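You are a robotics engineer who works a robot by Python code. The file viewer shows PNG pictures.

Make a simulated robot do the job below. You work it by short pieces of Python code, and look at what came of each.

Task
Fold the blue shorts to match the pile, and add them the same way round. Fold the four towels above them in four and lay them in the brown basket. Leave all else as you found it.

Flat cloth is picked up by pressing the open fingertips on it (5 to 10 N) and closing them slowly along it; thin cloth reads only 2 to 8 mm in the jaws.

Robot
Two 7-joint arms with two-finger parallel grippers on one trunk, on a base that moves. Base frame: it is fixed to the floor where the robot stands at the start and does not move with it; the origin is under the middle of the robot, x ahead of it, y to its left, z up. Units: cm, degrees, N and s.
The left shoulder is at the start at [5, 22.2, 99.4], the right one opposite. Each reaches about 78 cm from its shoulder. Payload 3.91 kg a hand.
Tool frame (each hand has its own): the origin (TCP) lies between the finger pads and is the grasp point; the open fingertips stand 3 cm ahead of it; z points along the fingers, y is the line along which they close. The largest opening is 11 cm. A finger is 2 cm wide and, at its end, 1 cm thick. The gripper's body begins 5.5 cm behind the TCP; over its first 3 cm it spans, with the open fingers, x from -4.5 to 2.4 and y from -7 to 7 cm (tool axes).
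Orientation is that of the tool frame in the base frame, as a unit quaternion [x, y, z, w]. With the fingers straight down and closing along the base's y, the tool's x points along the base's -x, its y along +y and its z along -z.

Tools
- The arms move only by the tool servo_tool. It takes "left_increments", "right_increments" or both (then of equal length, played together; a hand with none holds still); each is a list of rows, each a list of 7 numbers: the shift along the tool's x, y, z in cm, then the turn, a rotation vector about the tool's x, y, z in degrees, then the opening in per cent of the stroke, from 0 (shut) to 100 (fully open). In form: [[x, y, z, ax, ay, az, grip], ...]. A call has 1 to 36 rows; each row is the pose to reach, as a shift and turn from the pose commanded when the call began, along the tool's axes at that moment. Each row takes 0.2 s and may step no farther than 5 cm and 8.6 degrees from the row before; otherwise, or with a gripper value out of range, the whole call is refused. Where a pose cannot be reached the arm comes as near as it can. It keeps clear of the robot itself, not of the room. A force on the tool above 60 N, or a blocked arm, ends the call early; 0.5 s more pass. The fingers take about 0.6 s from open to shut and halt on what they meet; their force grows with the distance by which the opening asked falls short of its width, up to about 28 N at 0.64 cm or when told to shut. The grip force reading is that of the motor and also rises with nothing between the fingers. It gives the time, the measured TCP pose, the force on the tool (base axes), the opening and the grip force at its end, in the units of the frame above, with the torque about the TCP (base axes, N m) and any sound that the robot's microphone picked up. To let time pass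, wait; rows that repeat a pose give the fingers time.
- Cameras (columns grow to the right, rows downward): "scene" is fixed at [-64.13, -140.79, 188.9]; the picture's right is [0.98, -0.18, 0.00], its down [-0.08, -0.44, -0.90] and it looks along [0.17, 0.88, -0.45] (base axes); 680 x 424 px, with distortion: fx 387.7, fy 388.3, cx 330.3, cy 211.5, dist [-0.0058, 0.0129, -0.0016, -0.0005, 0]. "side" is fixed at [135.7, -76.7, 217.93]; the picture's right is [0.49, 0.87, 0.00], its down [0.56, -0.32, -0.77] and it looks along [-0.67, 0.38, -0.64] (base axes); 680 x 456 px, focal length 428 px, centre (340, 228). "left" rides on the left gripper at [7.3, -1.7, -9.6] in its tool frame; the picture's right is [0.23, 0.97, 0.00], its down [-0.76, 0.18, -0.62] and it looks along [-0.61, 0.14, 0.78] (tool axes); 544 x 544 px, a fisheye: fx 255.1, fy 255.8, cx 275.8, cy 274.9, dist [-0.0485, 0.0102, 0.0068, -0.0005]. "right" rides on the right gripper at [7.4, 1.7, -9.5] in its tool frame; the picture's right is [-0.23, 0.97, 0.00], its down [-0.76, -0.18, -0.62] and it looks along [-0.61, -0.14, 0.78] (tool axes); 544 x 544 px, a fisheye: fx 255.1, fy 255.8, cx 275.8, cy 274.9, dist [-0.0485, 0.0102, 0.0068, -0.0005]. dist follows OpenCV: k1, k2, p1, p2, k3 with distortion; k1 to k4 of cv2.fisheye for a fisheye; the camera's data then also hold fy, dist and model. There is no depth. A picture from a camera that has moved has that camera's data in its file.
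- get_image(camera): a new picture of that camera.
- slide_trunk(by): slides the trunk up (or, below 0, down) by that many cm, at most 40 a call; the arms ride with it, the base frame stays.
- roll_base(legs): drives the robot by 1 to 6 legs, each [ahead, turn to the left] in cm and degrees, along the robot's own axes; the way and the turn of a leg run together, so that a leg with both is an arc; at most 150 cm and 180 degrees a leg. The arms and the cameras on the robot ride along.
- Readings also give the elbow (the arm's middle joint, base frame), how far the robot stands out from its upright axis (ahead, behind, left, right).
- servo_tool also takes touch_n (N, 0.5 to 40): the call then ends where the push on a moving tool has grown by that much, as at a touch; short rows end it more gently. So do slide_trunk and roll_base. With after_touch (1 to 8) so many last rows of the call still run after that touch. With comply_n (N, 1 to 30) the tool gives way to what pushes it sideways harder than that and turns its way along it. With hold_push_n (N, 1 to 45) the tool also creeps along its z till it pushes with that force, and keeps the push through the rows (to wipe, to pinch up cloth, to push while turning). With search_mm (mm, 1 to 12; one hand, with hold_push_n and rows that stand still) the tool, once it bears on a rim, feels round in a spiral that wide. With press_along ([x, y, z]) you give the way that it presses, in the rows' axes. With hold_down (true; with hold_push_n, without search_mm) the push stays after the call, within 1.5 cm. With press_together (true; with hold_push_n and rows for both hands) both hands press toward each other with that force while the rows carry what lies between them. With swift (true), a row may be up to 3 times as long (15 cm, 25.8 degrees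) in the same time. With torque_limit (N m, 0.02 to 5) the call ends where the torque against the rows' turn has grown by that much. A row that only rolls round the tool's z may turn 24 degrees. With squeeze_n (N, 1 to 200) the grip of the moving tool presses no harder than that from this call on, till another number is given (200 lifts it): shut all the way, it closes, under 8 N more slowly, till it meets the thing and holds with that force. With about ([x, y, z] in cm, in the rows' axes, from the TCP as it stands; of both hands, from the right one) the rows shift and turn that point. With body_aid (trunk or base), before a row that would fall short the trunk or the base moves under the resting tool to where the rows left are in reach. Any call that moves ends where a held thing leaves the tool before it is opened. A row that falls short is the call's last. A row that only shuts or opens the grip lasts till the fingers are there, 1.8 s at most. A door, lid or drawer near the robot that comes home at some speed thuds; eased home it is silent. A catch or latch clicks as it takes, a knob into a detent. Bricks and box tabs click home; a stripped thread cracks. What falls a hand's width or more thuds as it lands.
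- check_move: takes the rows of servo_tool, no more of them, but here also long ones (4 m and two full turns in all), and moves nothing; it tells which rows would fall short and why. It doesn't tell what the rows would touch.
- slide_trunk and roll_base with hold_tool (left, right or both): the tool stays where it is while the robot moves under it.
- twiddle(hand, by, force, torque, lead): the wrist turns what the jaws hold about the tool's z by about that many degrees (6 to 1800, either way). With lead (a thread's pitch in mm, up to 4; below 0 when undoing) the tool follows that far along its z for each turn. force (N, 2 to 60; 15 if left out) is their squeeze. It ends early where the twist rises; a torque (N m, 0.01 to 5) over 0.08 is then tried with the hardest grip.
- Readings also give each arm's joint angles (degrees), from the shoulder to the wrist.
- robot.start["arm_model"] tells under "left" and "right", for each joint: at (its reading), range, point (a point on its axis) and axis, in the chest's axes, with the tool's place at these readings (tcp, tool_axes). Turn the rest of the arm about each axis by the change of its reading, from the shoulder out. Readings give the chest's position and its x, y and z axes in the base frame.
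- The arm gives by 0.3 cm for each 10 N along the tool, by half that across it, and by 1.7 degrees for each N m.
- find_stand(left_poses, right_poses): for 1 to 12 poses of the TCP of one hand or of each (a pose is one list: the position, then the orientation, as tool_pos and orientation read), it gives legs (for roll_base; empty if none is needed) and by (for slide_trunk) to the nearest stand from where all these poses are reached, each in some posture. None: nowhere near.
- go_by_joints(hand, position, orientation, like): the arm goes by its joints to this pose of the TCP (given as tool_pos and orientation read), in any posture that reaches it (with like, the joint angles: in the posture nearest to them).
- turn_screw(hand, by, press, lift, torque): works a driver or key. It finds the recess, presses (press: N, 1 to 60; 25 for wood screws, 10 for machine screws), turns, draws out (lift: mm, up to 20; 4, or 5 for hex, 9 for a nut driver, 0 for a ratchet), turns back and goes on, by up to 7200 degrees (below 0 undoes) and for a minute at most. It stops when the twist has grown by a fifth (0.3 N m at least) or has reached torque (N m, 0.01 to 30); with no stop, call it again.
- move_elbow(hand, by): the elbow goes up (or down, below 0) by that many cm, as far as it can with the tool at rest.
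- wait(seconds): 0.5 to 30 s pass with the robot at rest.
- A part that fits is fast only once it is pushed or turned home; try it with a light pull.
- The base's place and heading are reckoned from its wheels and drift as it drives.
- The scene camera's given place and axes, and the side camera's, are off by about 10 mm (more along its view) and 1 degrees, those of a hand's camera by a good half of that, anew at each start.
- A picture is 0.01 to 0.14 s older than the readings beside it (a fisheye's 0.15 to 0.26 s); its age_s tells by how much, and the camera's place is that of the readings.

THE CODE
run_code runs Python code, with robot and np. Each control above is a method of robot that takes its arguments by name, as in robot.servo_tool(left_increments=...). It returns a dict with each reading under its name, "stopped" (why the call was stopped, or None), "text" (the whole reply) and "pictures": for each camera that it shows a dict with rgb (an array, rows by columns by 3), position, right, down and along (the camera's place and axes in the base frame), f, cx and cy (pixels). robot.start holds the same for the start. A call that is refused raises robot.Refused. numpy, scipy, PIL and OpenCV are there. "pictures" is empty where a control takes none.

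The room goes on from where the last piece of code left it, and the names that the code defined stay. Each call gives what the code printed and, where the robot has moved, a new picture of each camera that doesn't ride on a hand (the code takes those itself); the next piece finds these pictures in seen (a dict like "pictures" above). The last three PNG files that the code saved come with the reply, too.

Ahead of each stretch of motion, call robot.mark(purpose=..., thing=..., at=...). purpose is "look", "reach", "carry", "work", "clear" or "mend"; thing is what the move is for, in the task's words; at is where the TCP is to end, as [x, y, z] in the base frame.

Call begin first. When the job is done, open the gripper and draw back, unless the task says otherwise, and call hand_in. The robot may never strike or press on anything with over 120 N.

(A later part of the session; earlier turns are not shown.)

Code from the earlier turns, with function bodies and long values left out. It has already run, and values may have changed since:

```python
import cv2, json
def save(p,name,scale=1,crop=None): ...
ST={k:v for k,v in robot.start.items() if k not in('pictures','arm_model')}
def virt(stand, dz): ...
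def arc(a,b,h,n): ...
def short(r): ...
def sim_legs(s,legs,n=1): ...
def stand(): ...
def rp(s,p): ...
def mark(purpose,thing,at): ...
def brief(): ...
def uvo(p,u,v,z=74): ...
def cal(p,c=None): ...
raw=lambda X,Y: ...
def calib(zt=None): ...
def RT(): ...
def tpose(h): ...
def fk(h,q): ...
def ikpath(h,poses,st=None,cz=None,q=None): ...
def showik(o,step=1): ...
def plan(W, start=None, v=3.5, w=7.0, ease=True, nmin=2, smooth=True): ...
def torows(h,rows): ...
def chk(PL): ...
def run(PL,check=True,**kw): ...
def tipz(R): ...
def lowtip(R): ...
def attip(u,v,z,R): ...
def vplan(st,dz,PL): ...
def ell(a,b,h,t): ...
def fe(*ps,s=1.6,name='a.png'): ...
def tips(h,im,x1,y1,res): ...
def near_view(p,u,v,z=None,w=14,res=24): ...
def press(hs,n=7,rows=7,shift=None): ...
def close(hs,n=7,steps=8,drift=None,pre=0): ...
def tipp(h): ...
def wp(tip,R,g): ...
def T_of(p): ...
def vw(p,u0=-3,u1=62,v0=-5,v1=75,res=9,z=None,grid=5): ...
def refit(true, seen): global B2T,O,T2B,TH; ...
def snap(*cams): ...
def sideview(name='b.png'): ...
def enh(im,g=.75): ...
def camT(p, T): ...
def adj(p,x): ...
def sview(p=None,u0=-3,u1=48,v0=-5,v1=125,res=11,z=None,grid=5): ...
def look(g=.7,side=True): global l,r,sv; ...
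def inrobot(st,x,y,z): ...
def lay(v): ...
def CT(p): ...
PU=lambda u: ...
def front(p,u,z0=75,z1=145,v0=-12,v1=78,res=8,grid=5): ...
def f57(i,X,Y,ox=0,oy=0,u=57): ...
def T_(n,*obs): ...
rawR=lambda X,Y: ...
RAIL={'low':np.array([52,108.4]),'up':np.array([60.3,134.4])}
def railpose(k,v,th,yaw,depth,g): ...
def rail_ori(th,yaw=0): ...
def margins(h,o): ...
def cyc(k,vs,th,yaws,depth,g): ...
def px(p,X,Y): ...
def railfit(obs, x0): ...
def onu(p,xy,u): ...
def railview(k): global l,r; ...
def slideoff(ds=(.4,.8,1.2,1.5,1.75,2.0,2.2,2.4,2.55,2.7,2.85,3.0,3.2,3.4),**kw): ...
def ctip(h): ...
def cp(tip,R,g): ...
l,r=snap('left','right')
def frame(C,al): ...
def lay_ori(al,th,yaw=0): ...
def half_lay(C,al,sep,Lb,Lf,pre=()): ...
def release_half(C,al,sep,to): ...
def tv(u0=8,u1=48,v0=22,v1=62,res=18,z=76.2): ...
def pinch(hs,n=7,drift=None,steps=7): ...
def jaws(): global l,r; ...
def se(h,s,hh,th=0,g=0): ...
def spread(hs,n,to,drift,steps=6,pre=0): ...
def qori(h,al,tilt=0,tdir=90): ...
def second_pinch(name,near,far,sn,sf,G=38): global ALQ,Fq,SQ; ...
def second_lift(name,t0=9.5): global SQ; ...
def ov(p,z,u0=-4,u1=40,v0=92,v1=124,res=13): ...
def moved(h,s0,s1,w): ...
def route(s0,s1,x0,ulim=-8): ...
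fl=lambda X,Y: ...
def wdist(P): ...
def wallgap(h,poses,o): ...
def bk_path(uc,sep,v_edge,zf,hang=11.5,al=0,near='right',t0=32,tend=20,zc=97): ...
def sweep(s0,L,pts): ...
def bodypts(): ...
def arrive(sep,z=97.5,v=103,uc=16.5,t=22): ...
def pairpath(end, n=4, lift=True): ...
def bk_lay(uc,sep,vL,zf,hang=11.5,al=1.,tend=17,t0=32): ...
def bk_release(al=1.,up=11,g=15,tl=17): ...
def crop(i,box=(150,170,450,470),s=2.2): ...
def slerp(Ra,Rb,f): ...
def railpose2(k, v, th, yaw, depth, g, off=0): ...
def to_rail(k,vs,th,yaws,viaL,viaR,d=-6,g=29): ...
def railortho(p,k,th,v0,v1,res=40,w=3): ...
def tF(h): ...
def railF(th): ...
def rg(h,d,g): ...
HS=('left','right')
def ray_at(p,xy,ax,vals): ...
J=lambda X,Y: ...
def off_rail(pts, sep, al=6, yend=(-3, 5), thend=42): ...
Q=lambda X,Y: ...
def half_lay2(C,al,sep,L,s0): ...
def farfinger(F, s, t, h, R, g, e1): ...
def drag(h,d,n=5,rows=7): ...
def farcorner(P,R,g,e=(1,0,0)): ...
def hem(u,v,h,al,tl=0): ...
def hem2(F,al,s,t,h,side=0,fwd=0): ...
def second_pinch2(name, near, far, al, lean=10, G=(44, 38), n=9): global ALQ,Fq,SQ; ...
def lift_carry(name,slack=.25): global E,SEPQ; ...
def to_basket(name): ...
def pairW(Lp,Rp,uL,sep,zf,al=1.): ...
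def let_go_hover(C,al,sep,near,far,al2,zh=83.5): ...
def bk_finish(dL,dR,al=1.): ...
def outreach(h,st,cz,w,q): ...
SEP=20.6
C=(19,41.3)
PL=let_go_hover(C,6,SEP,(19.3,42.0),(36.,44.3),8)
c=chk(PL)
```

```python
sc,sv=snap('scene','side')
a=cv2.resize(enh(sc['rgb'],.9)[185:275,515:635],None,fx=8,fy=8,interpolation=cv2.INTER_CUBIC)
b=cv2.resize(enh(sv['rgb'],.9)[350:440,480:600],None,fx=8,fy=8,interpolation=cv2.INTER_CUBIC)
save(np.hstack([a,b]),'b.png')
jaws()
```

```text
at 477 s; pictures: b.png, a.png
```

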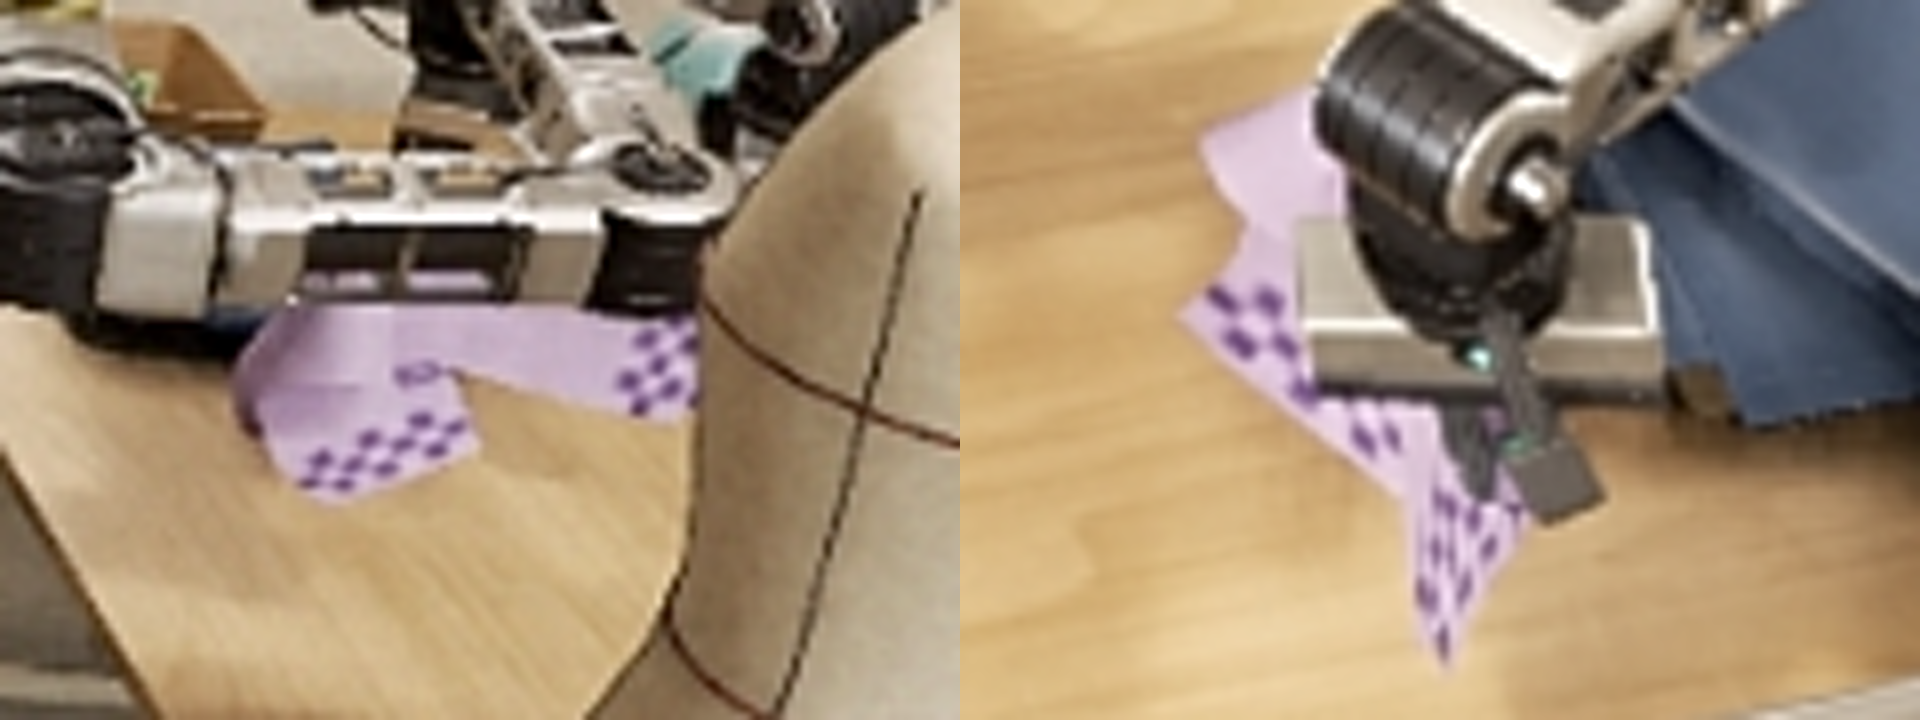

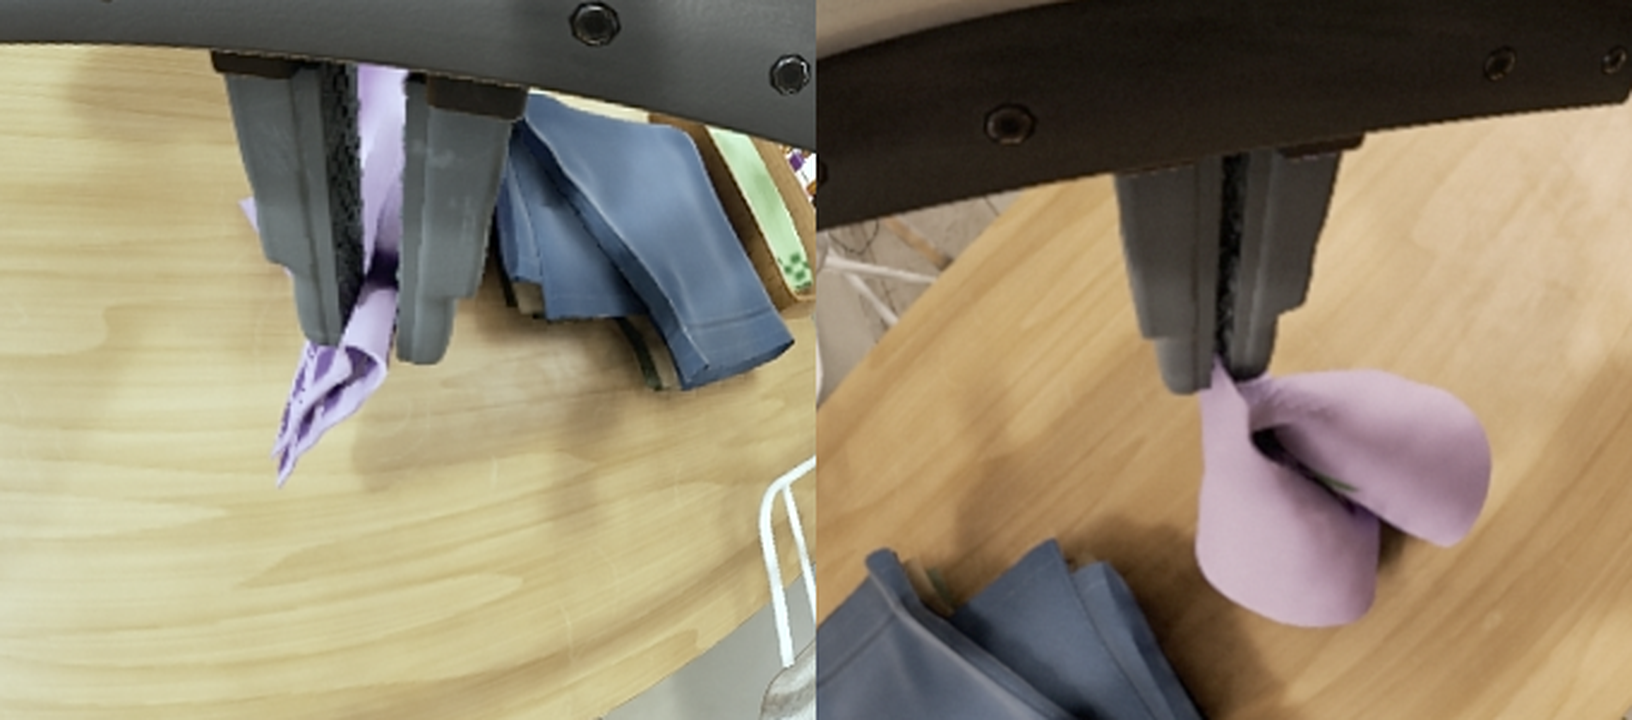

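```python
print(ctip('left'),ctip('right'))
def Lfw(t,al=0): return qori('left',al,t,0)
Rpts=[(18,46,98.5),(16,41.8,97),(19,41,92.5),(25.5,41,86.5),(32,41,81.3),(37,41,78)]
Ld=[(-10,0),(-1,0),(0,.3),(0,1.2),(0,2.8),(0,4)]   # yaw of the pair, height of L over R
Lt=[0,3,8,17,24,27]
W={'left':[],'right':[]}
for i,(p,(a,dz),t) in enumerate(zip(Rpts,Ld,Lt)):
    p=np.array(p,float); d=np.sqrt((SEPQ-.4)**2-dz**2); q=p+[d*np.cos(np.radians(a)),d*np.sin(np.radians(a)),dz]
    W['right'].append(cp(p,qori('right',a,10 if i==0 else 0) if i<2 else qori('right',0,[0,0,3,6,10,12][i],0),0))
    W['left'].append(cp(q,qori('left',a,13) if i==0 else Lfw(t,a),0))
PL=plan(W,v=2.4,w=6); c=chk(PL); o={h:ikpath(h,PL[h]) for h in PL}
def railgap(h,poses,o):
    g=[]
    for w,k in zip(poses,o):
        p,R=w[0],w[1]
        pts=[(p+R.apply([7.5,0,-9.6]),4),(p+R.apply([0,0,-9]),4.5),(p+R.apply([0,0,-14]),5),(k['wrist'],6)]
        g.append(min(np.linalg.norm(q[[0,2]]-RAIL['low'])-r_-.8 for q,r_ in pts))
    return round(float(min(g)),1)
print(len(PL['left']),c[:400],[margins(h,o[h]) for h in PL],railgap('left',PL['left'],o['left']))
```

```text
[37.59 45.41 97.58] [21.58 52.97 97.57]
19 ok ['err 0.0 minmargin 10 (j6 @1) form 87.0', 'err 0.0 minmargin 15 (j6 @5) form 37.9'] 4.3
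at 477 s; pictures: scene, side
```

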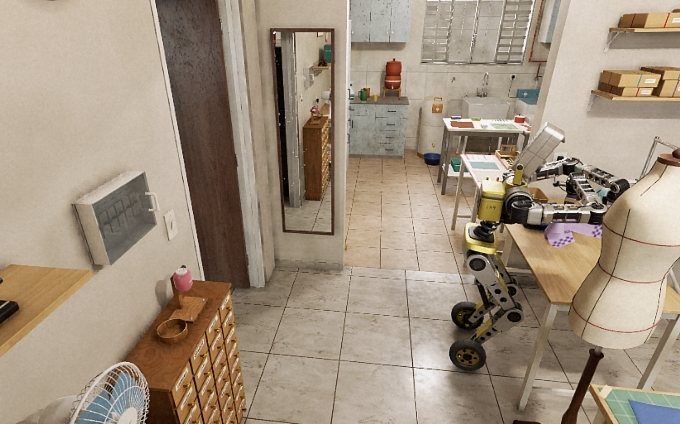

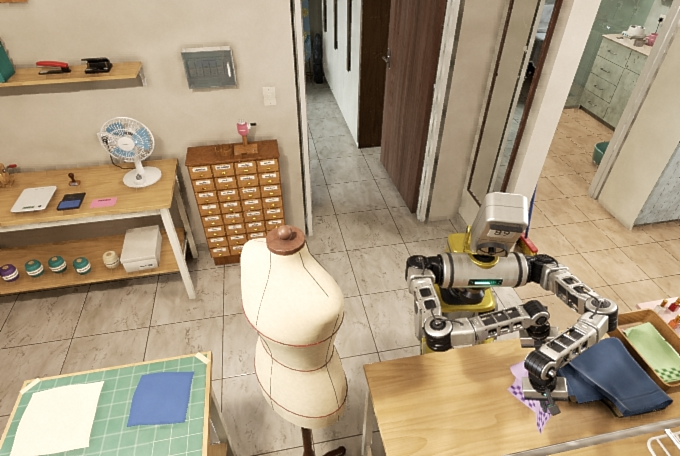

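```python
mark('mend','purple towel',W['right'][-1][0]); run(PL); brief(); look(side=False)
sv=snap('side'); save(np.hstack([sview(sv,3,58,18,66,16),vw(r,3,58,18,66,16,z=76.1)]),'b.png')
```

```text
["left joints allow a turn about the tool's z of: [40.0, -300.0]", "right joints allow a turn about the tool's z of: [310.0, -50.0]", 'stops so far: 5']
L tcp [52.5  40.9  84.68] F [-1.4, 0.6, 0.0] open 1.04 gf 27.7 elbow [ 23.52  60.51 107.5 ] q [88.5, 4.5, -106.5, 43.8, 78.5, -60.4, -123.9]
R tcp [36.37 41.05 80.92] F [0.3, 1.1, -1.2] open 0.21 gf 27.7 elbow [ 15.94  17.84 104.1 ] q [81.2, 1.0, -95.7, 68.3, -106.7, 75.2, -119.0]
t 481.3 stand [-14.42  43.9   -9.33] chest z 108.83 stopped None
at 481 s; pictures: scene, side, a.png, b.png
```

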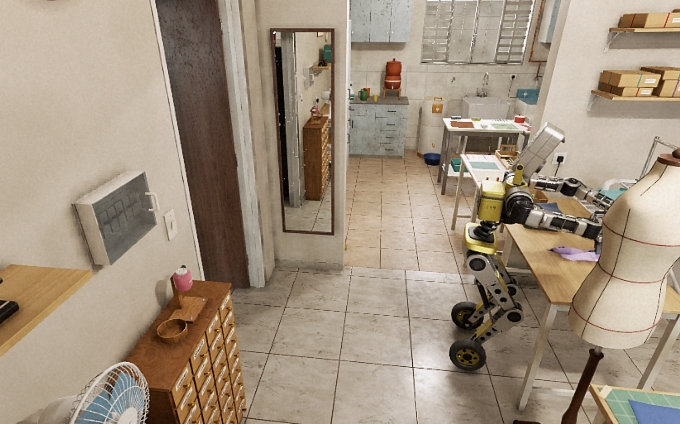

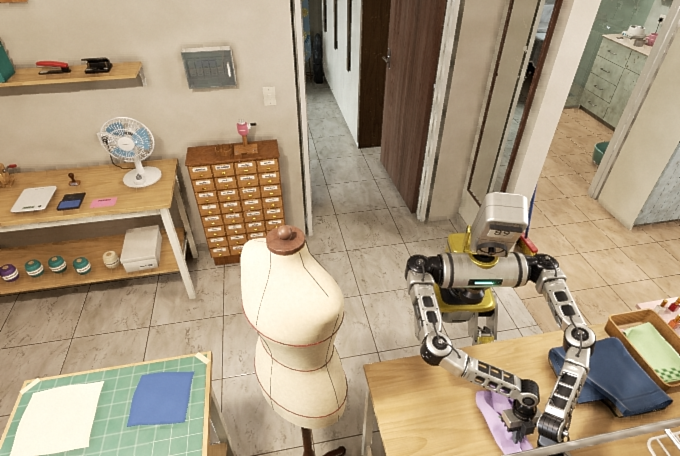

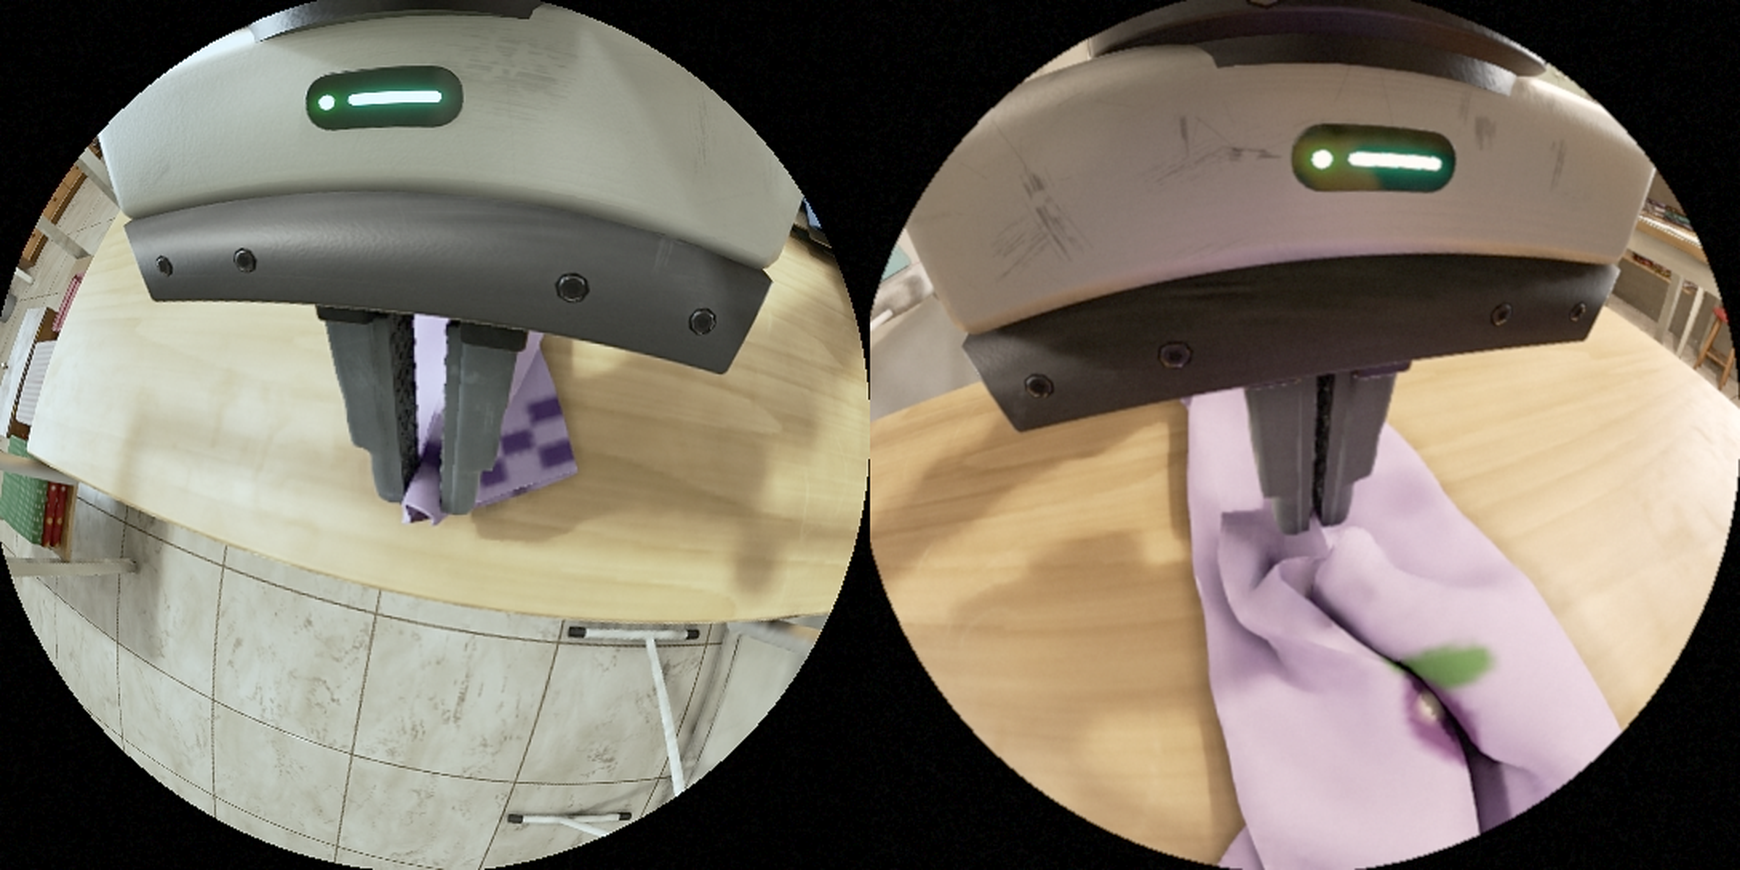

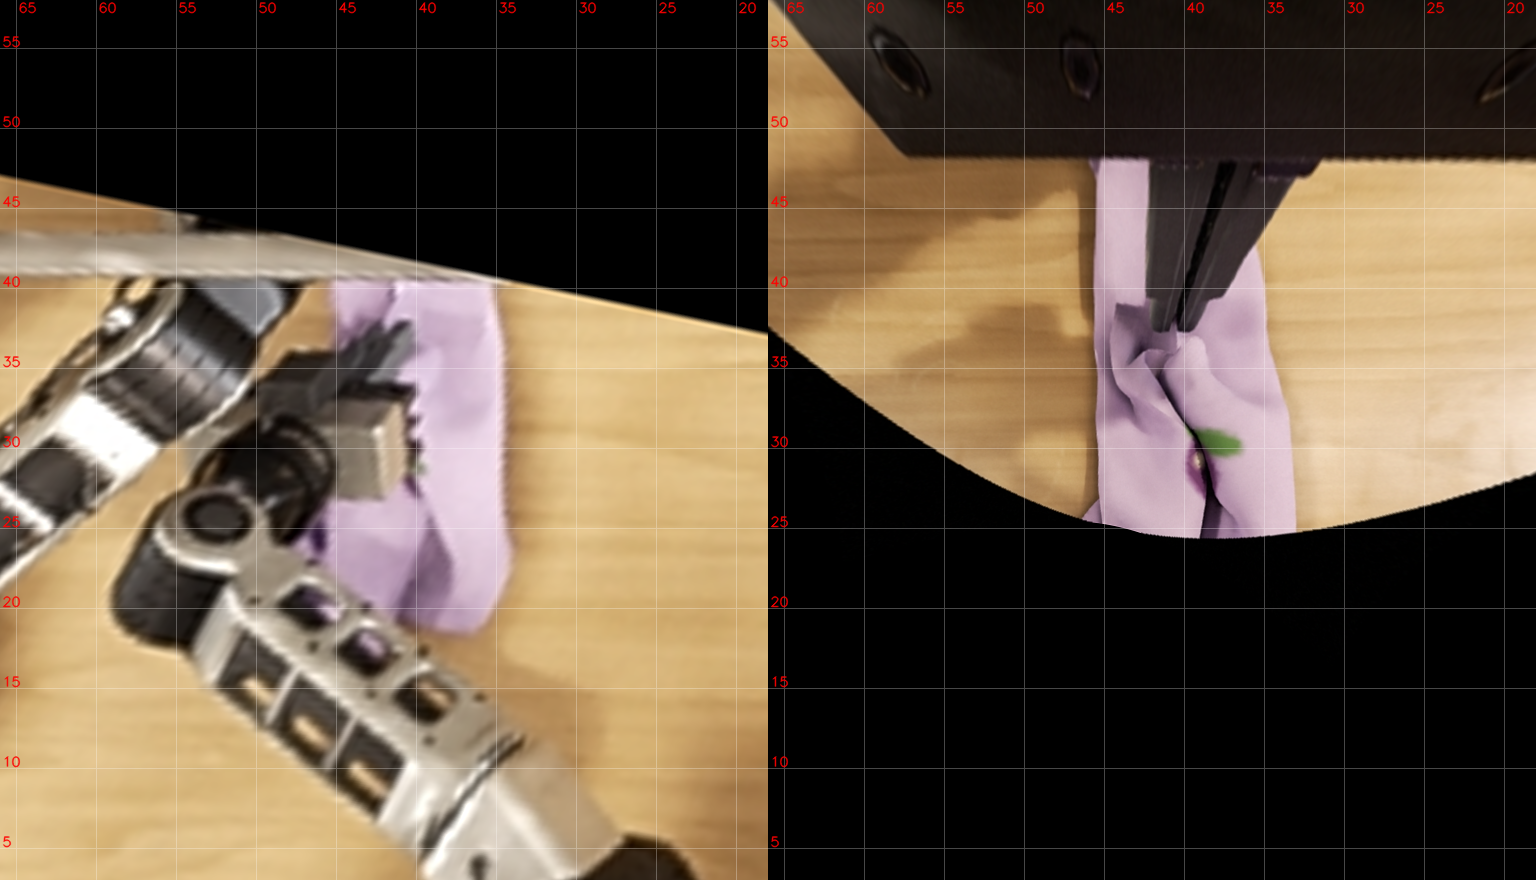

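```python
save(enh(l['rgb'][::-1,::-1],.9)[185:345,215:395],'a.png',6)
save(vw(l,38,60,30,56,45,z=76.2),'b.png')
sc=snap('scene'); save(cv2.resize(enh(sc['rgb'],.9)[215:275,530:610],None,fx=12,fy=12,interpolation=cv2.INTER_CUBIC),'c.png')
```

```text
at 481 s; pictures: a.png, b.png, c.png
```

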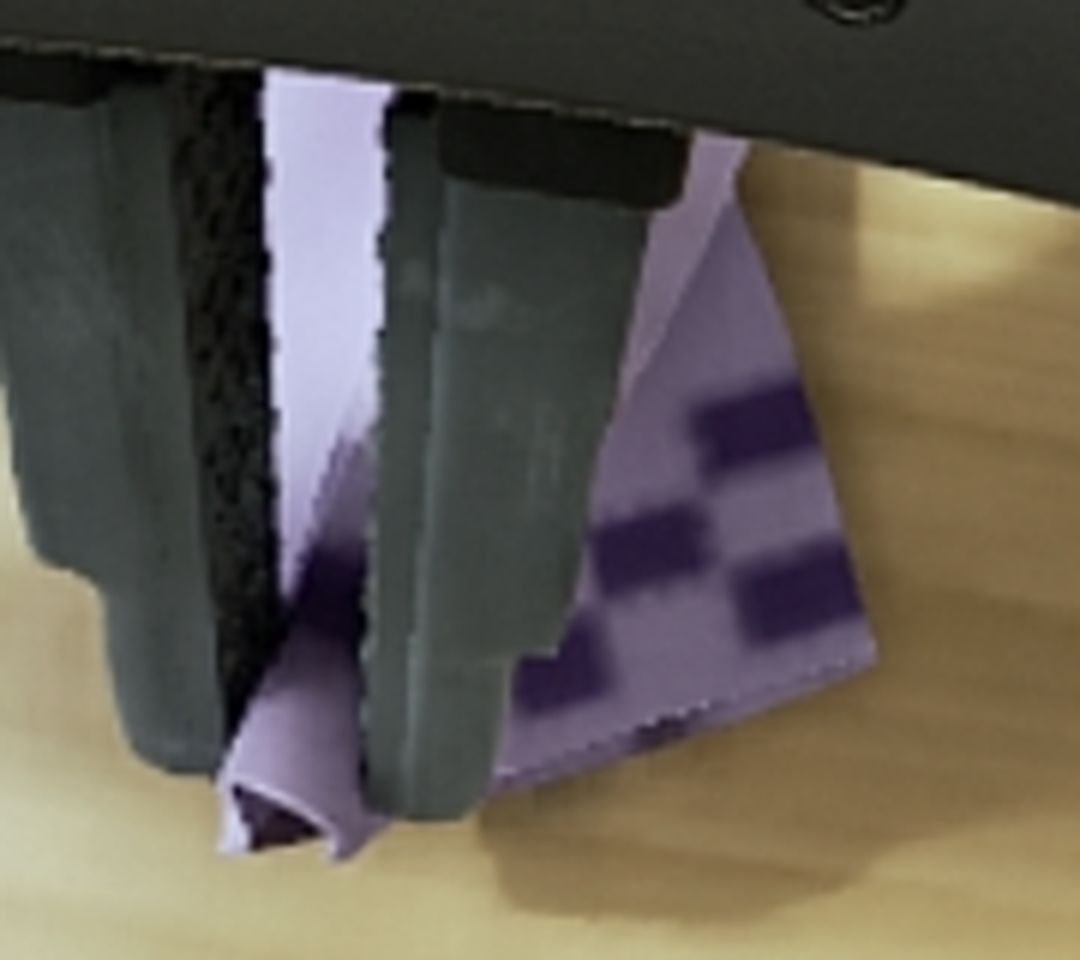

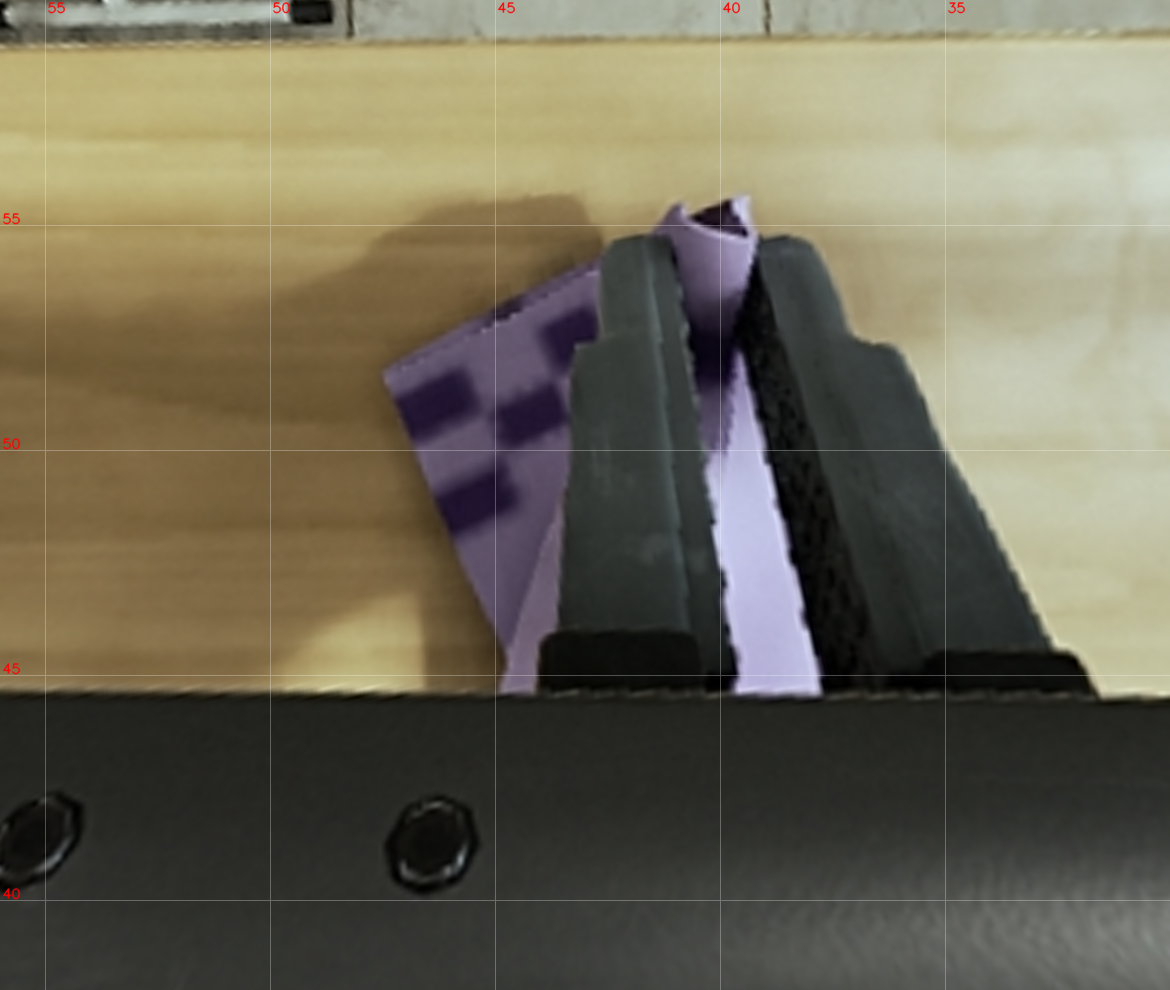

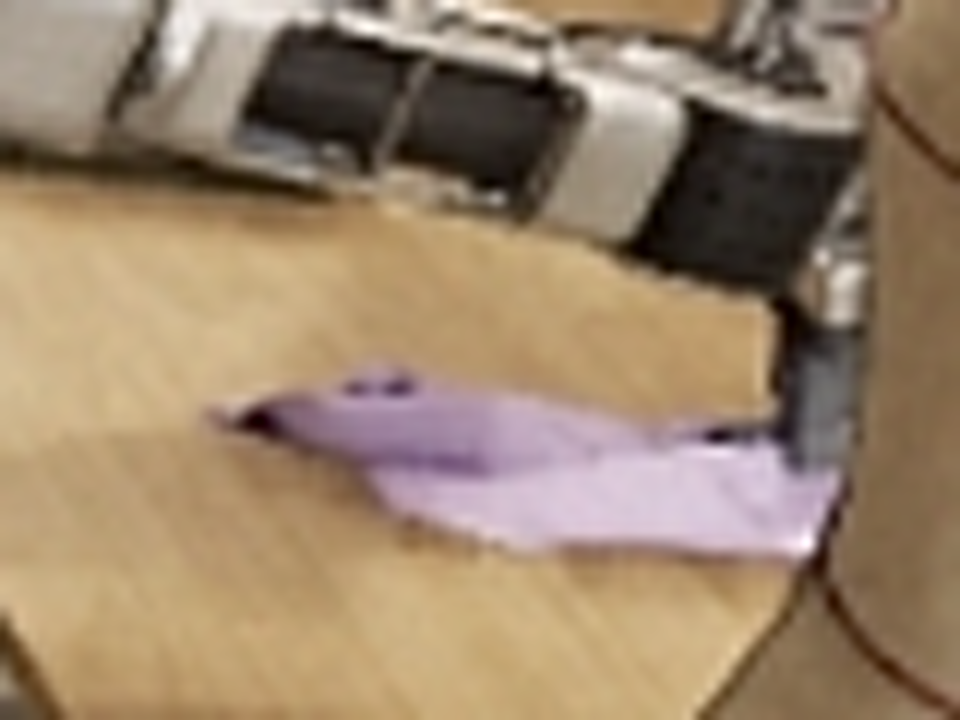

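```python
W={'left':[cp((53,37.5,79.5),Lfw(24,5),0),cp((52.3,35.6,77.8),Lfw(22,8),0)],'right':[cp((37,40.5,78),qori('right',0,12,0),18),cp((36,39.5,80),qori('right',0,12,0),22)]}
Pa=plan(W,v=1.5,ease=False)
Wb={'left':[cp((52.3,35.4,77.9),Lfw(22,8),22),cp((52.2,34.6,79.2),Lfw(22,8),26)],'right':[cp((34,36,85),qori('right',0,12,0),26),cp((32,31,88),qori('right',0,12,0),30)]}
Pb=plan(Wb,start={h:Pa[h][-1] for h in Pa},v=2.,ease=False,nmin=5)
Wc={'left':[cp((51.5,37,82),Lfw(21,12),30),cp((49.8,43.5,81.5),Lfw(18,20),30)],'right':[cp((31,28,89),qori('right',0,12,0),30),cp((30,25.5,89),qori('right',0,12,0),30)]}
Pc=plan(Wc,start={h:Pb[h][-1] for h in Pb},v=2.8)
PL={h:Pa[h]+Pb[h]+Pc[h] for h in HS}; c=chk(PL); o={h:ikpath(h,PL[h]) for h in PL}
print(len(PL['left']),c[:400],[margins(h,o[h]) for h in PL],railgap('left',PL['left'],o['left']))
if c=='ok' and railgap('left',PL['left'],o['left'])>1:
    mark('mend','purple towel',PL['left'][-1][0]); run(PL); brief(); look(side=False)
    save(np.hstack([vw(l,34,60,28,56,32,z=76.2),vw(r,12,60,20,60,32*26/48,z=76.2)[:832]]),'b.png')
```

```text
17 left hand would fall short: row 3, 4, 5, 6, 7, 8, 9, 10, 11, 12, 13 (row 3: the arm would meet the other arm; short by 1.7 cm and 2.0 degrees; another posture of the arm reaches the last pose; with body_aid the robot looks for a place from which the rows are in reach)
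right hand would fall short: row 9 (row 9: the arm would meet the other arm; short by 1.0 cm and 0.0 degrees; another posture of th ['err 1.0 minmargin 6 (j4 @3) form 75.8', 'err 0.0 minmargin 25 (j2 @0) form 26.5'] 3.7
at 481 s; pictures: scene, side
```

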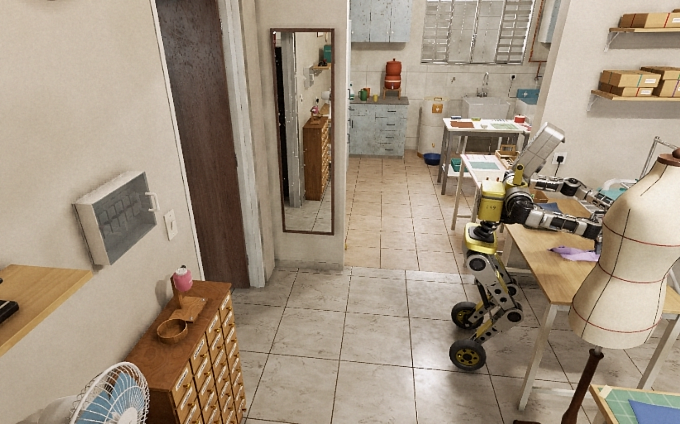

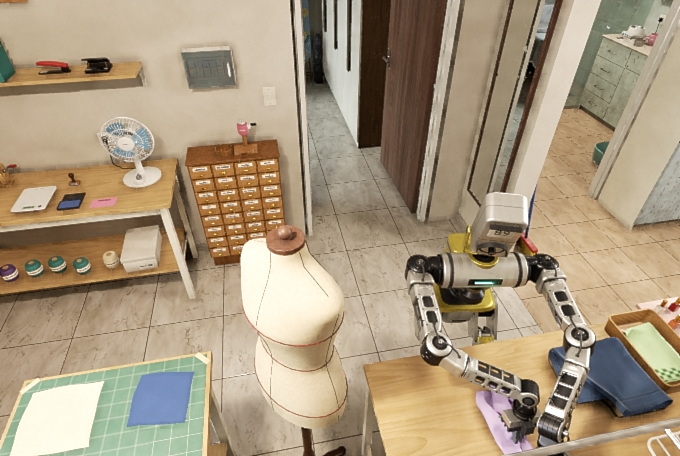

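```python
Rq=qori('right',0,12,0); sL=(*tpose('left'),0)
Pa=plan({'left':[sL,sL],'right':[cp((37,41,78.1),Rq,20),cp((36,40.5,80.5),Rq,24)]},v=1.2,ease=False,nmin=4)
Pb=plan({'left':[cp((53,40.5,81.8),Lfw(26,1),0),cp((51,37.8,79.8),Lfw(22,5),0),cp((49,35.3,77.8),Lfw(18,8),0)],
         'right':[cp((33,37,85),Rq,26),cp((29,29,88),Rq,30),cp((28,25,89),Rq,30)]},start={h:Pa[h][-1] for h in Pa},v=3.)
sR=Pb['right'][-1]
Pc=plan({'left':[cp((49,35.2,77.9),Lfw(18,8),22),cp((49,34.4,79.2),Lfw(18,8),26)],'right':[sR,sR]},start={h:Pb[h][-1] for h in Pb},v=.8,ease=False,nmin=4)
Pd=plan({'left':[cp((48.7,36.5,82),Lfw(17,10),30),cp((48,43,81.5),Lfw(15,14),30)],'right':[sR,sR]},start={h:Pc[h][-1] for h in Pb},v=2.8)
PL={h:Pa[h]+Pb[h]+Pc[h]+Pd[h] for h in HS}; c=chk(PL); o={h:ikpath(h,PL[h]) for h in PL}; rgp=railgap('left',PL['left'],o['left'])
print(len(PL['left']),c[:400],[margins(h,o[h]) for h in PL],rgp)
if c=='ok' and rgp>1:
    mark('mend','purple towel',PL['left'][-1][0]); run(PL); brief(); look(side=False)
    a=vw(l,34,60,28,56,32,z=76.2); b=vw(r,12,60,20,60,18,z=76.2); n=min(len(a),len(b)); save(np.hstack([a[:n],b[:n]]),'b.png')
```

```text
21 ok ['err 0.0 minmargin 10 (j2 @15) form 77.8', 'err 0.0 minmargin 25 (j2 @0) form 25.4'] 4.3
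["left joints allow a turn about the tool's z of: [60.0, -280.0]", "right joints allow a turn about the tool's z of: [290.0, -50.0]", 'stops so far: 5']
L tcp [47.25 42.83 84.37] F [-0.2, -1.2, 0.4] open 3.3 gf 0.2 elbow [ 23.75  62.88 108.3 ] q [89.9, 9.0, -104.7, 52.9, 84.6, -72.8, -109.7]
R tcp [27.35 24.94 91.89] F [0.4, 0.8, -1.4] open 3.2 gf 0.1 elbow [  8.1    0.46 109.7 ] q [91.9, 38.4, -89.2, 109.8, -98.5, 85.6, -117.7]
t 486.0 stand [-14.42  43.9   -9.33] chest z 108.87 stopped None
at 486 s; pictures: scene, side, a.png, b.png
```

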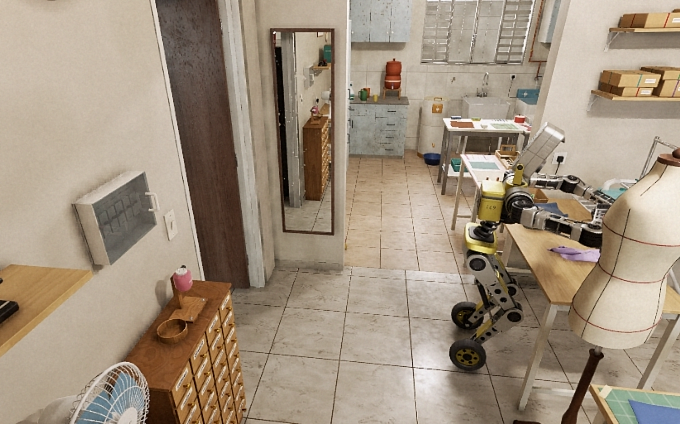

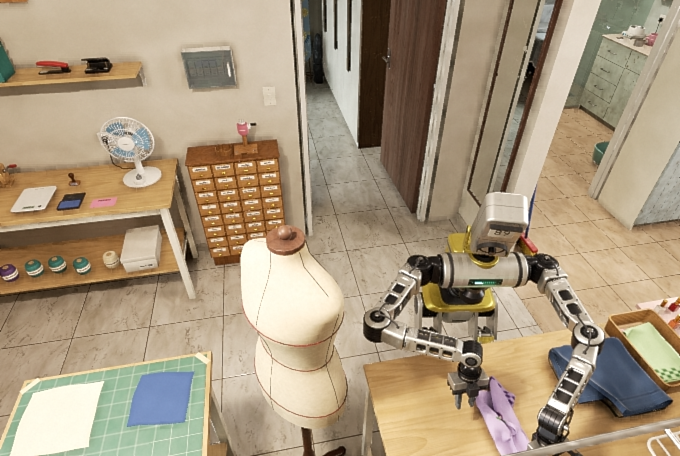

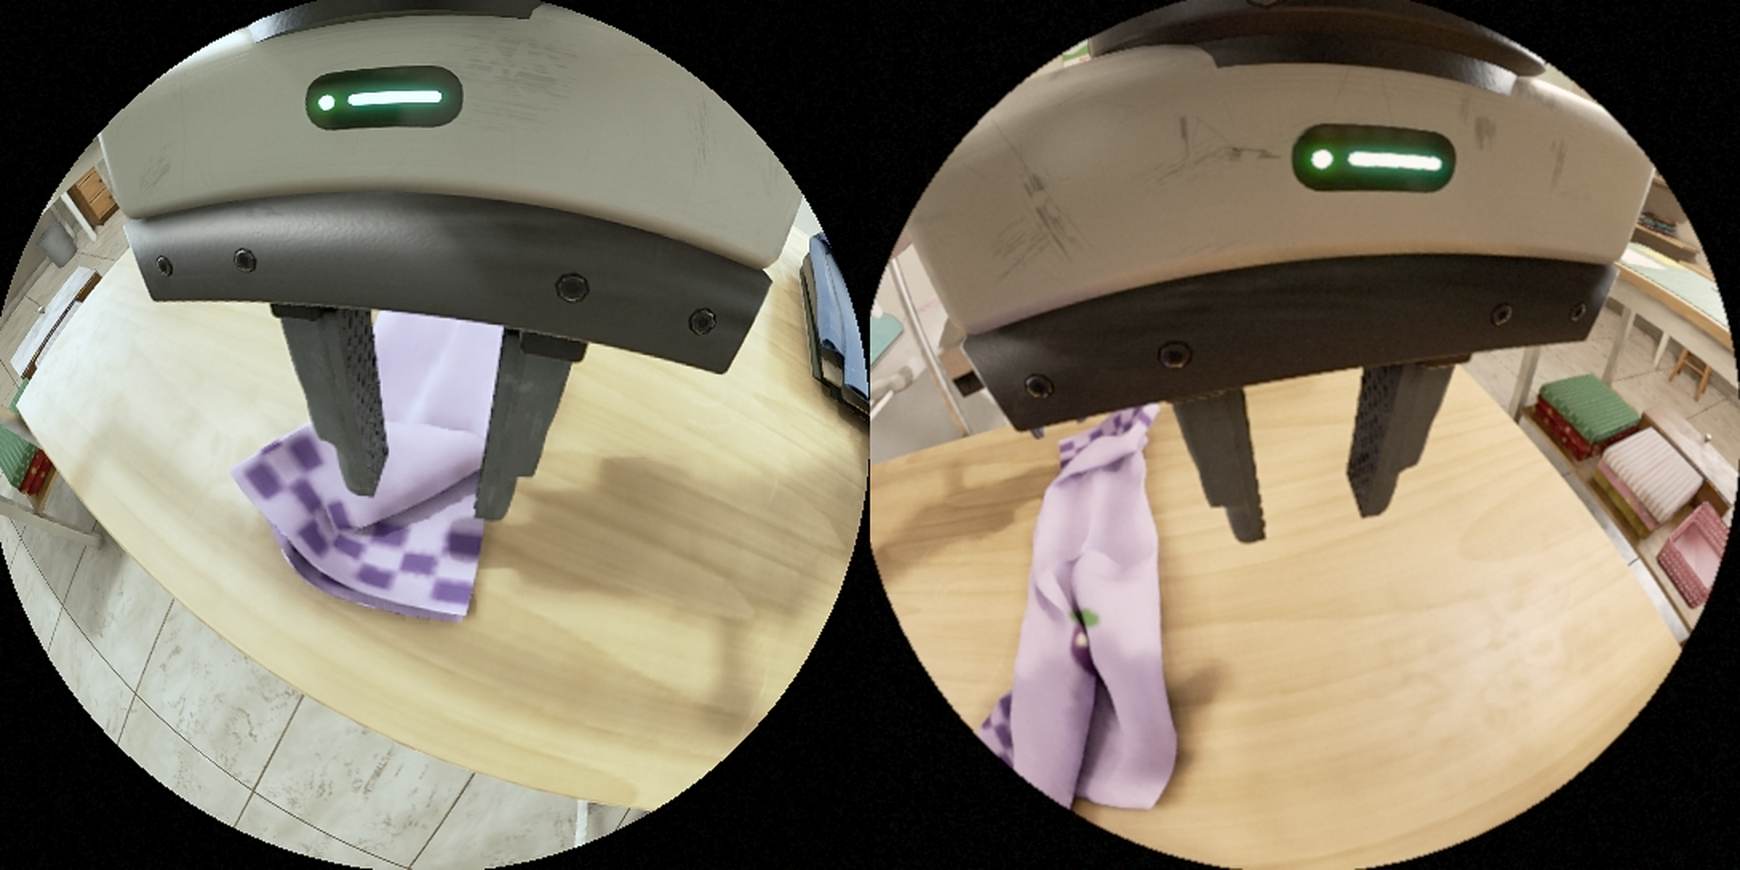

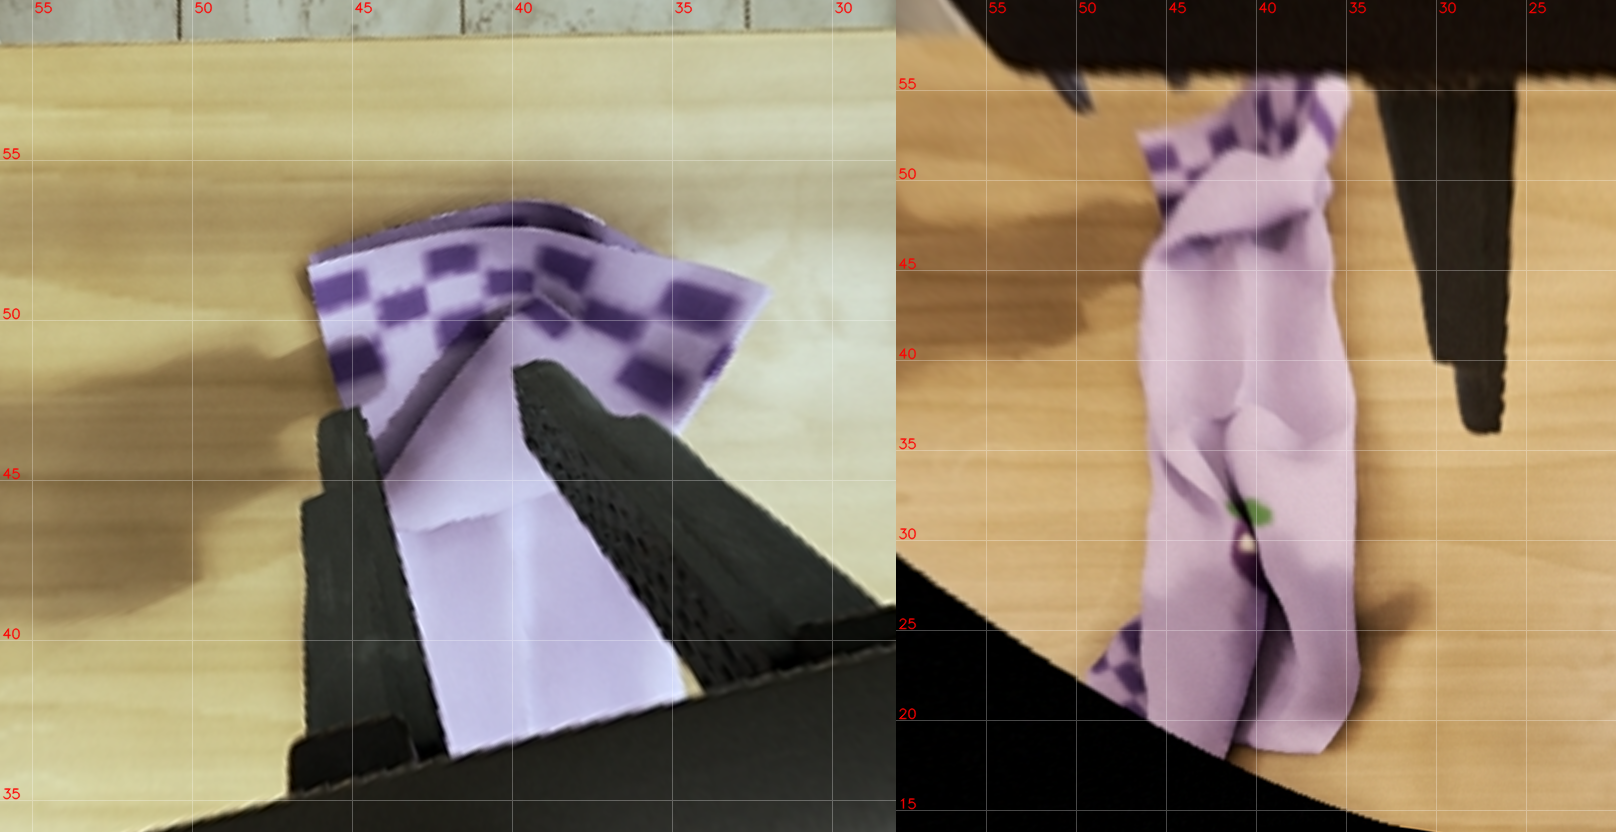

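```python
Rl=Lfw(10,13)
PL=plan({'left':[cp((50.8,43.6,79.3),Rl,27),cp((51.1,43.65,77.0),Rl,27)]},v=2.); c=chk(PL); o=ikpath('left',PL['left']); rgp=railgap('left',PL['left'],o); print(c[:300],margins('left',o),rgp)
if c=='ok' and rgp>.8:
    mark('mend','purple towel',PL['left'][-1][0]); run(PL); pinch(['left'],n=6)
    if ST['left_opening']>.6 and ST['left_grasp_force']<3: run({'left':[(*tpose('left'),0)]*3},check=False)
    c0=ctip('left'); run(plan({'left':[cp(c0+[-.2,-.3,2],Lfw(13,13),0),cp(c0+[-1,-1,4.5],Lfw(19,12),0)]},v=1.5)); brief(); jaws()
    save(vw(l,38,60,30,54,36,z=76.2),'b.png')
```

```text
ok err 0.0 minmargin 13 (j4 @4) form 81.3 2.5
["left joints allow a turn about the tool's z of: [30.0, -310.0]", 'stops so far: 5']
['left hand out of reach, approached as far as the arm can: row 3 (row 3: the arm is stretched; short by 0.0 cm and 0.0 degrees)', "left joints allow a turn about the tool's z of: [0.0, 0.0]", 'stops so far: 5']
press [2.3] [76.4]
["left joints allow a turn about the tool's z of: [30.0, -310.0]", 'stops so far: 5']
held [0.0] [21.7] [array([50.98, 43.7 , 76.39])]
["left joints allow a turn about the tool's z of: [60.0, -290.0]", 'stops so far: 5']
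L tcp [48.98 42.47 83.28] F [-0.1, 0.3, -2.6] open 0.0 gf 21.7 elbow [ 23.56  61.77 107.1 ] q [87.4, 6.9, -103.6, 48.5, 79.8, -70.0, -112.4]
R tcp [27.35 24.94 91.91] F [0.5, 1.0, -2.1] open 3.2 gf 0.0 elbow [  8.1    0.46 109.7 ] q [91.9, 38.4, -89.2, 109.8, -98.5, 85.7, -117.7]
t 493.1 stand [-14.42  43.9   -9.33] chest z 108.87 stopped None
at 493 s; pictures: scene, side, a.png, b.png
```

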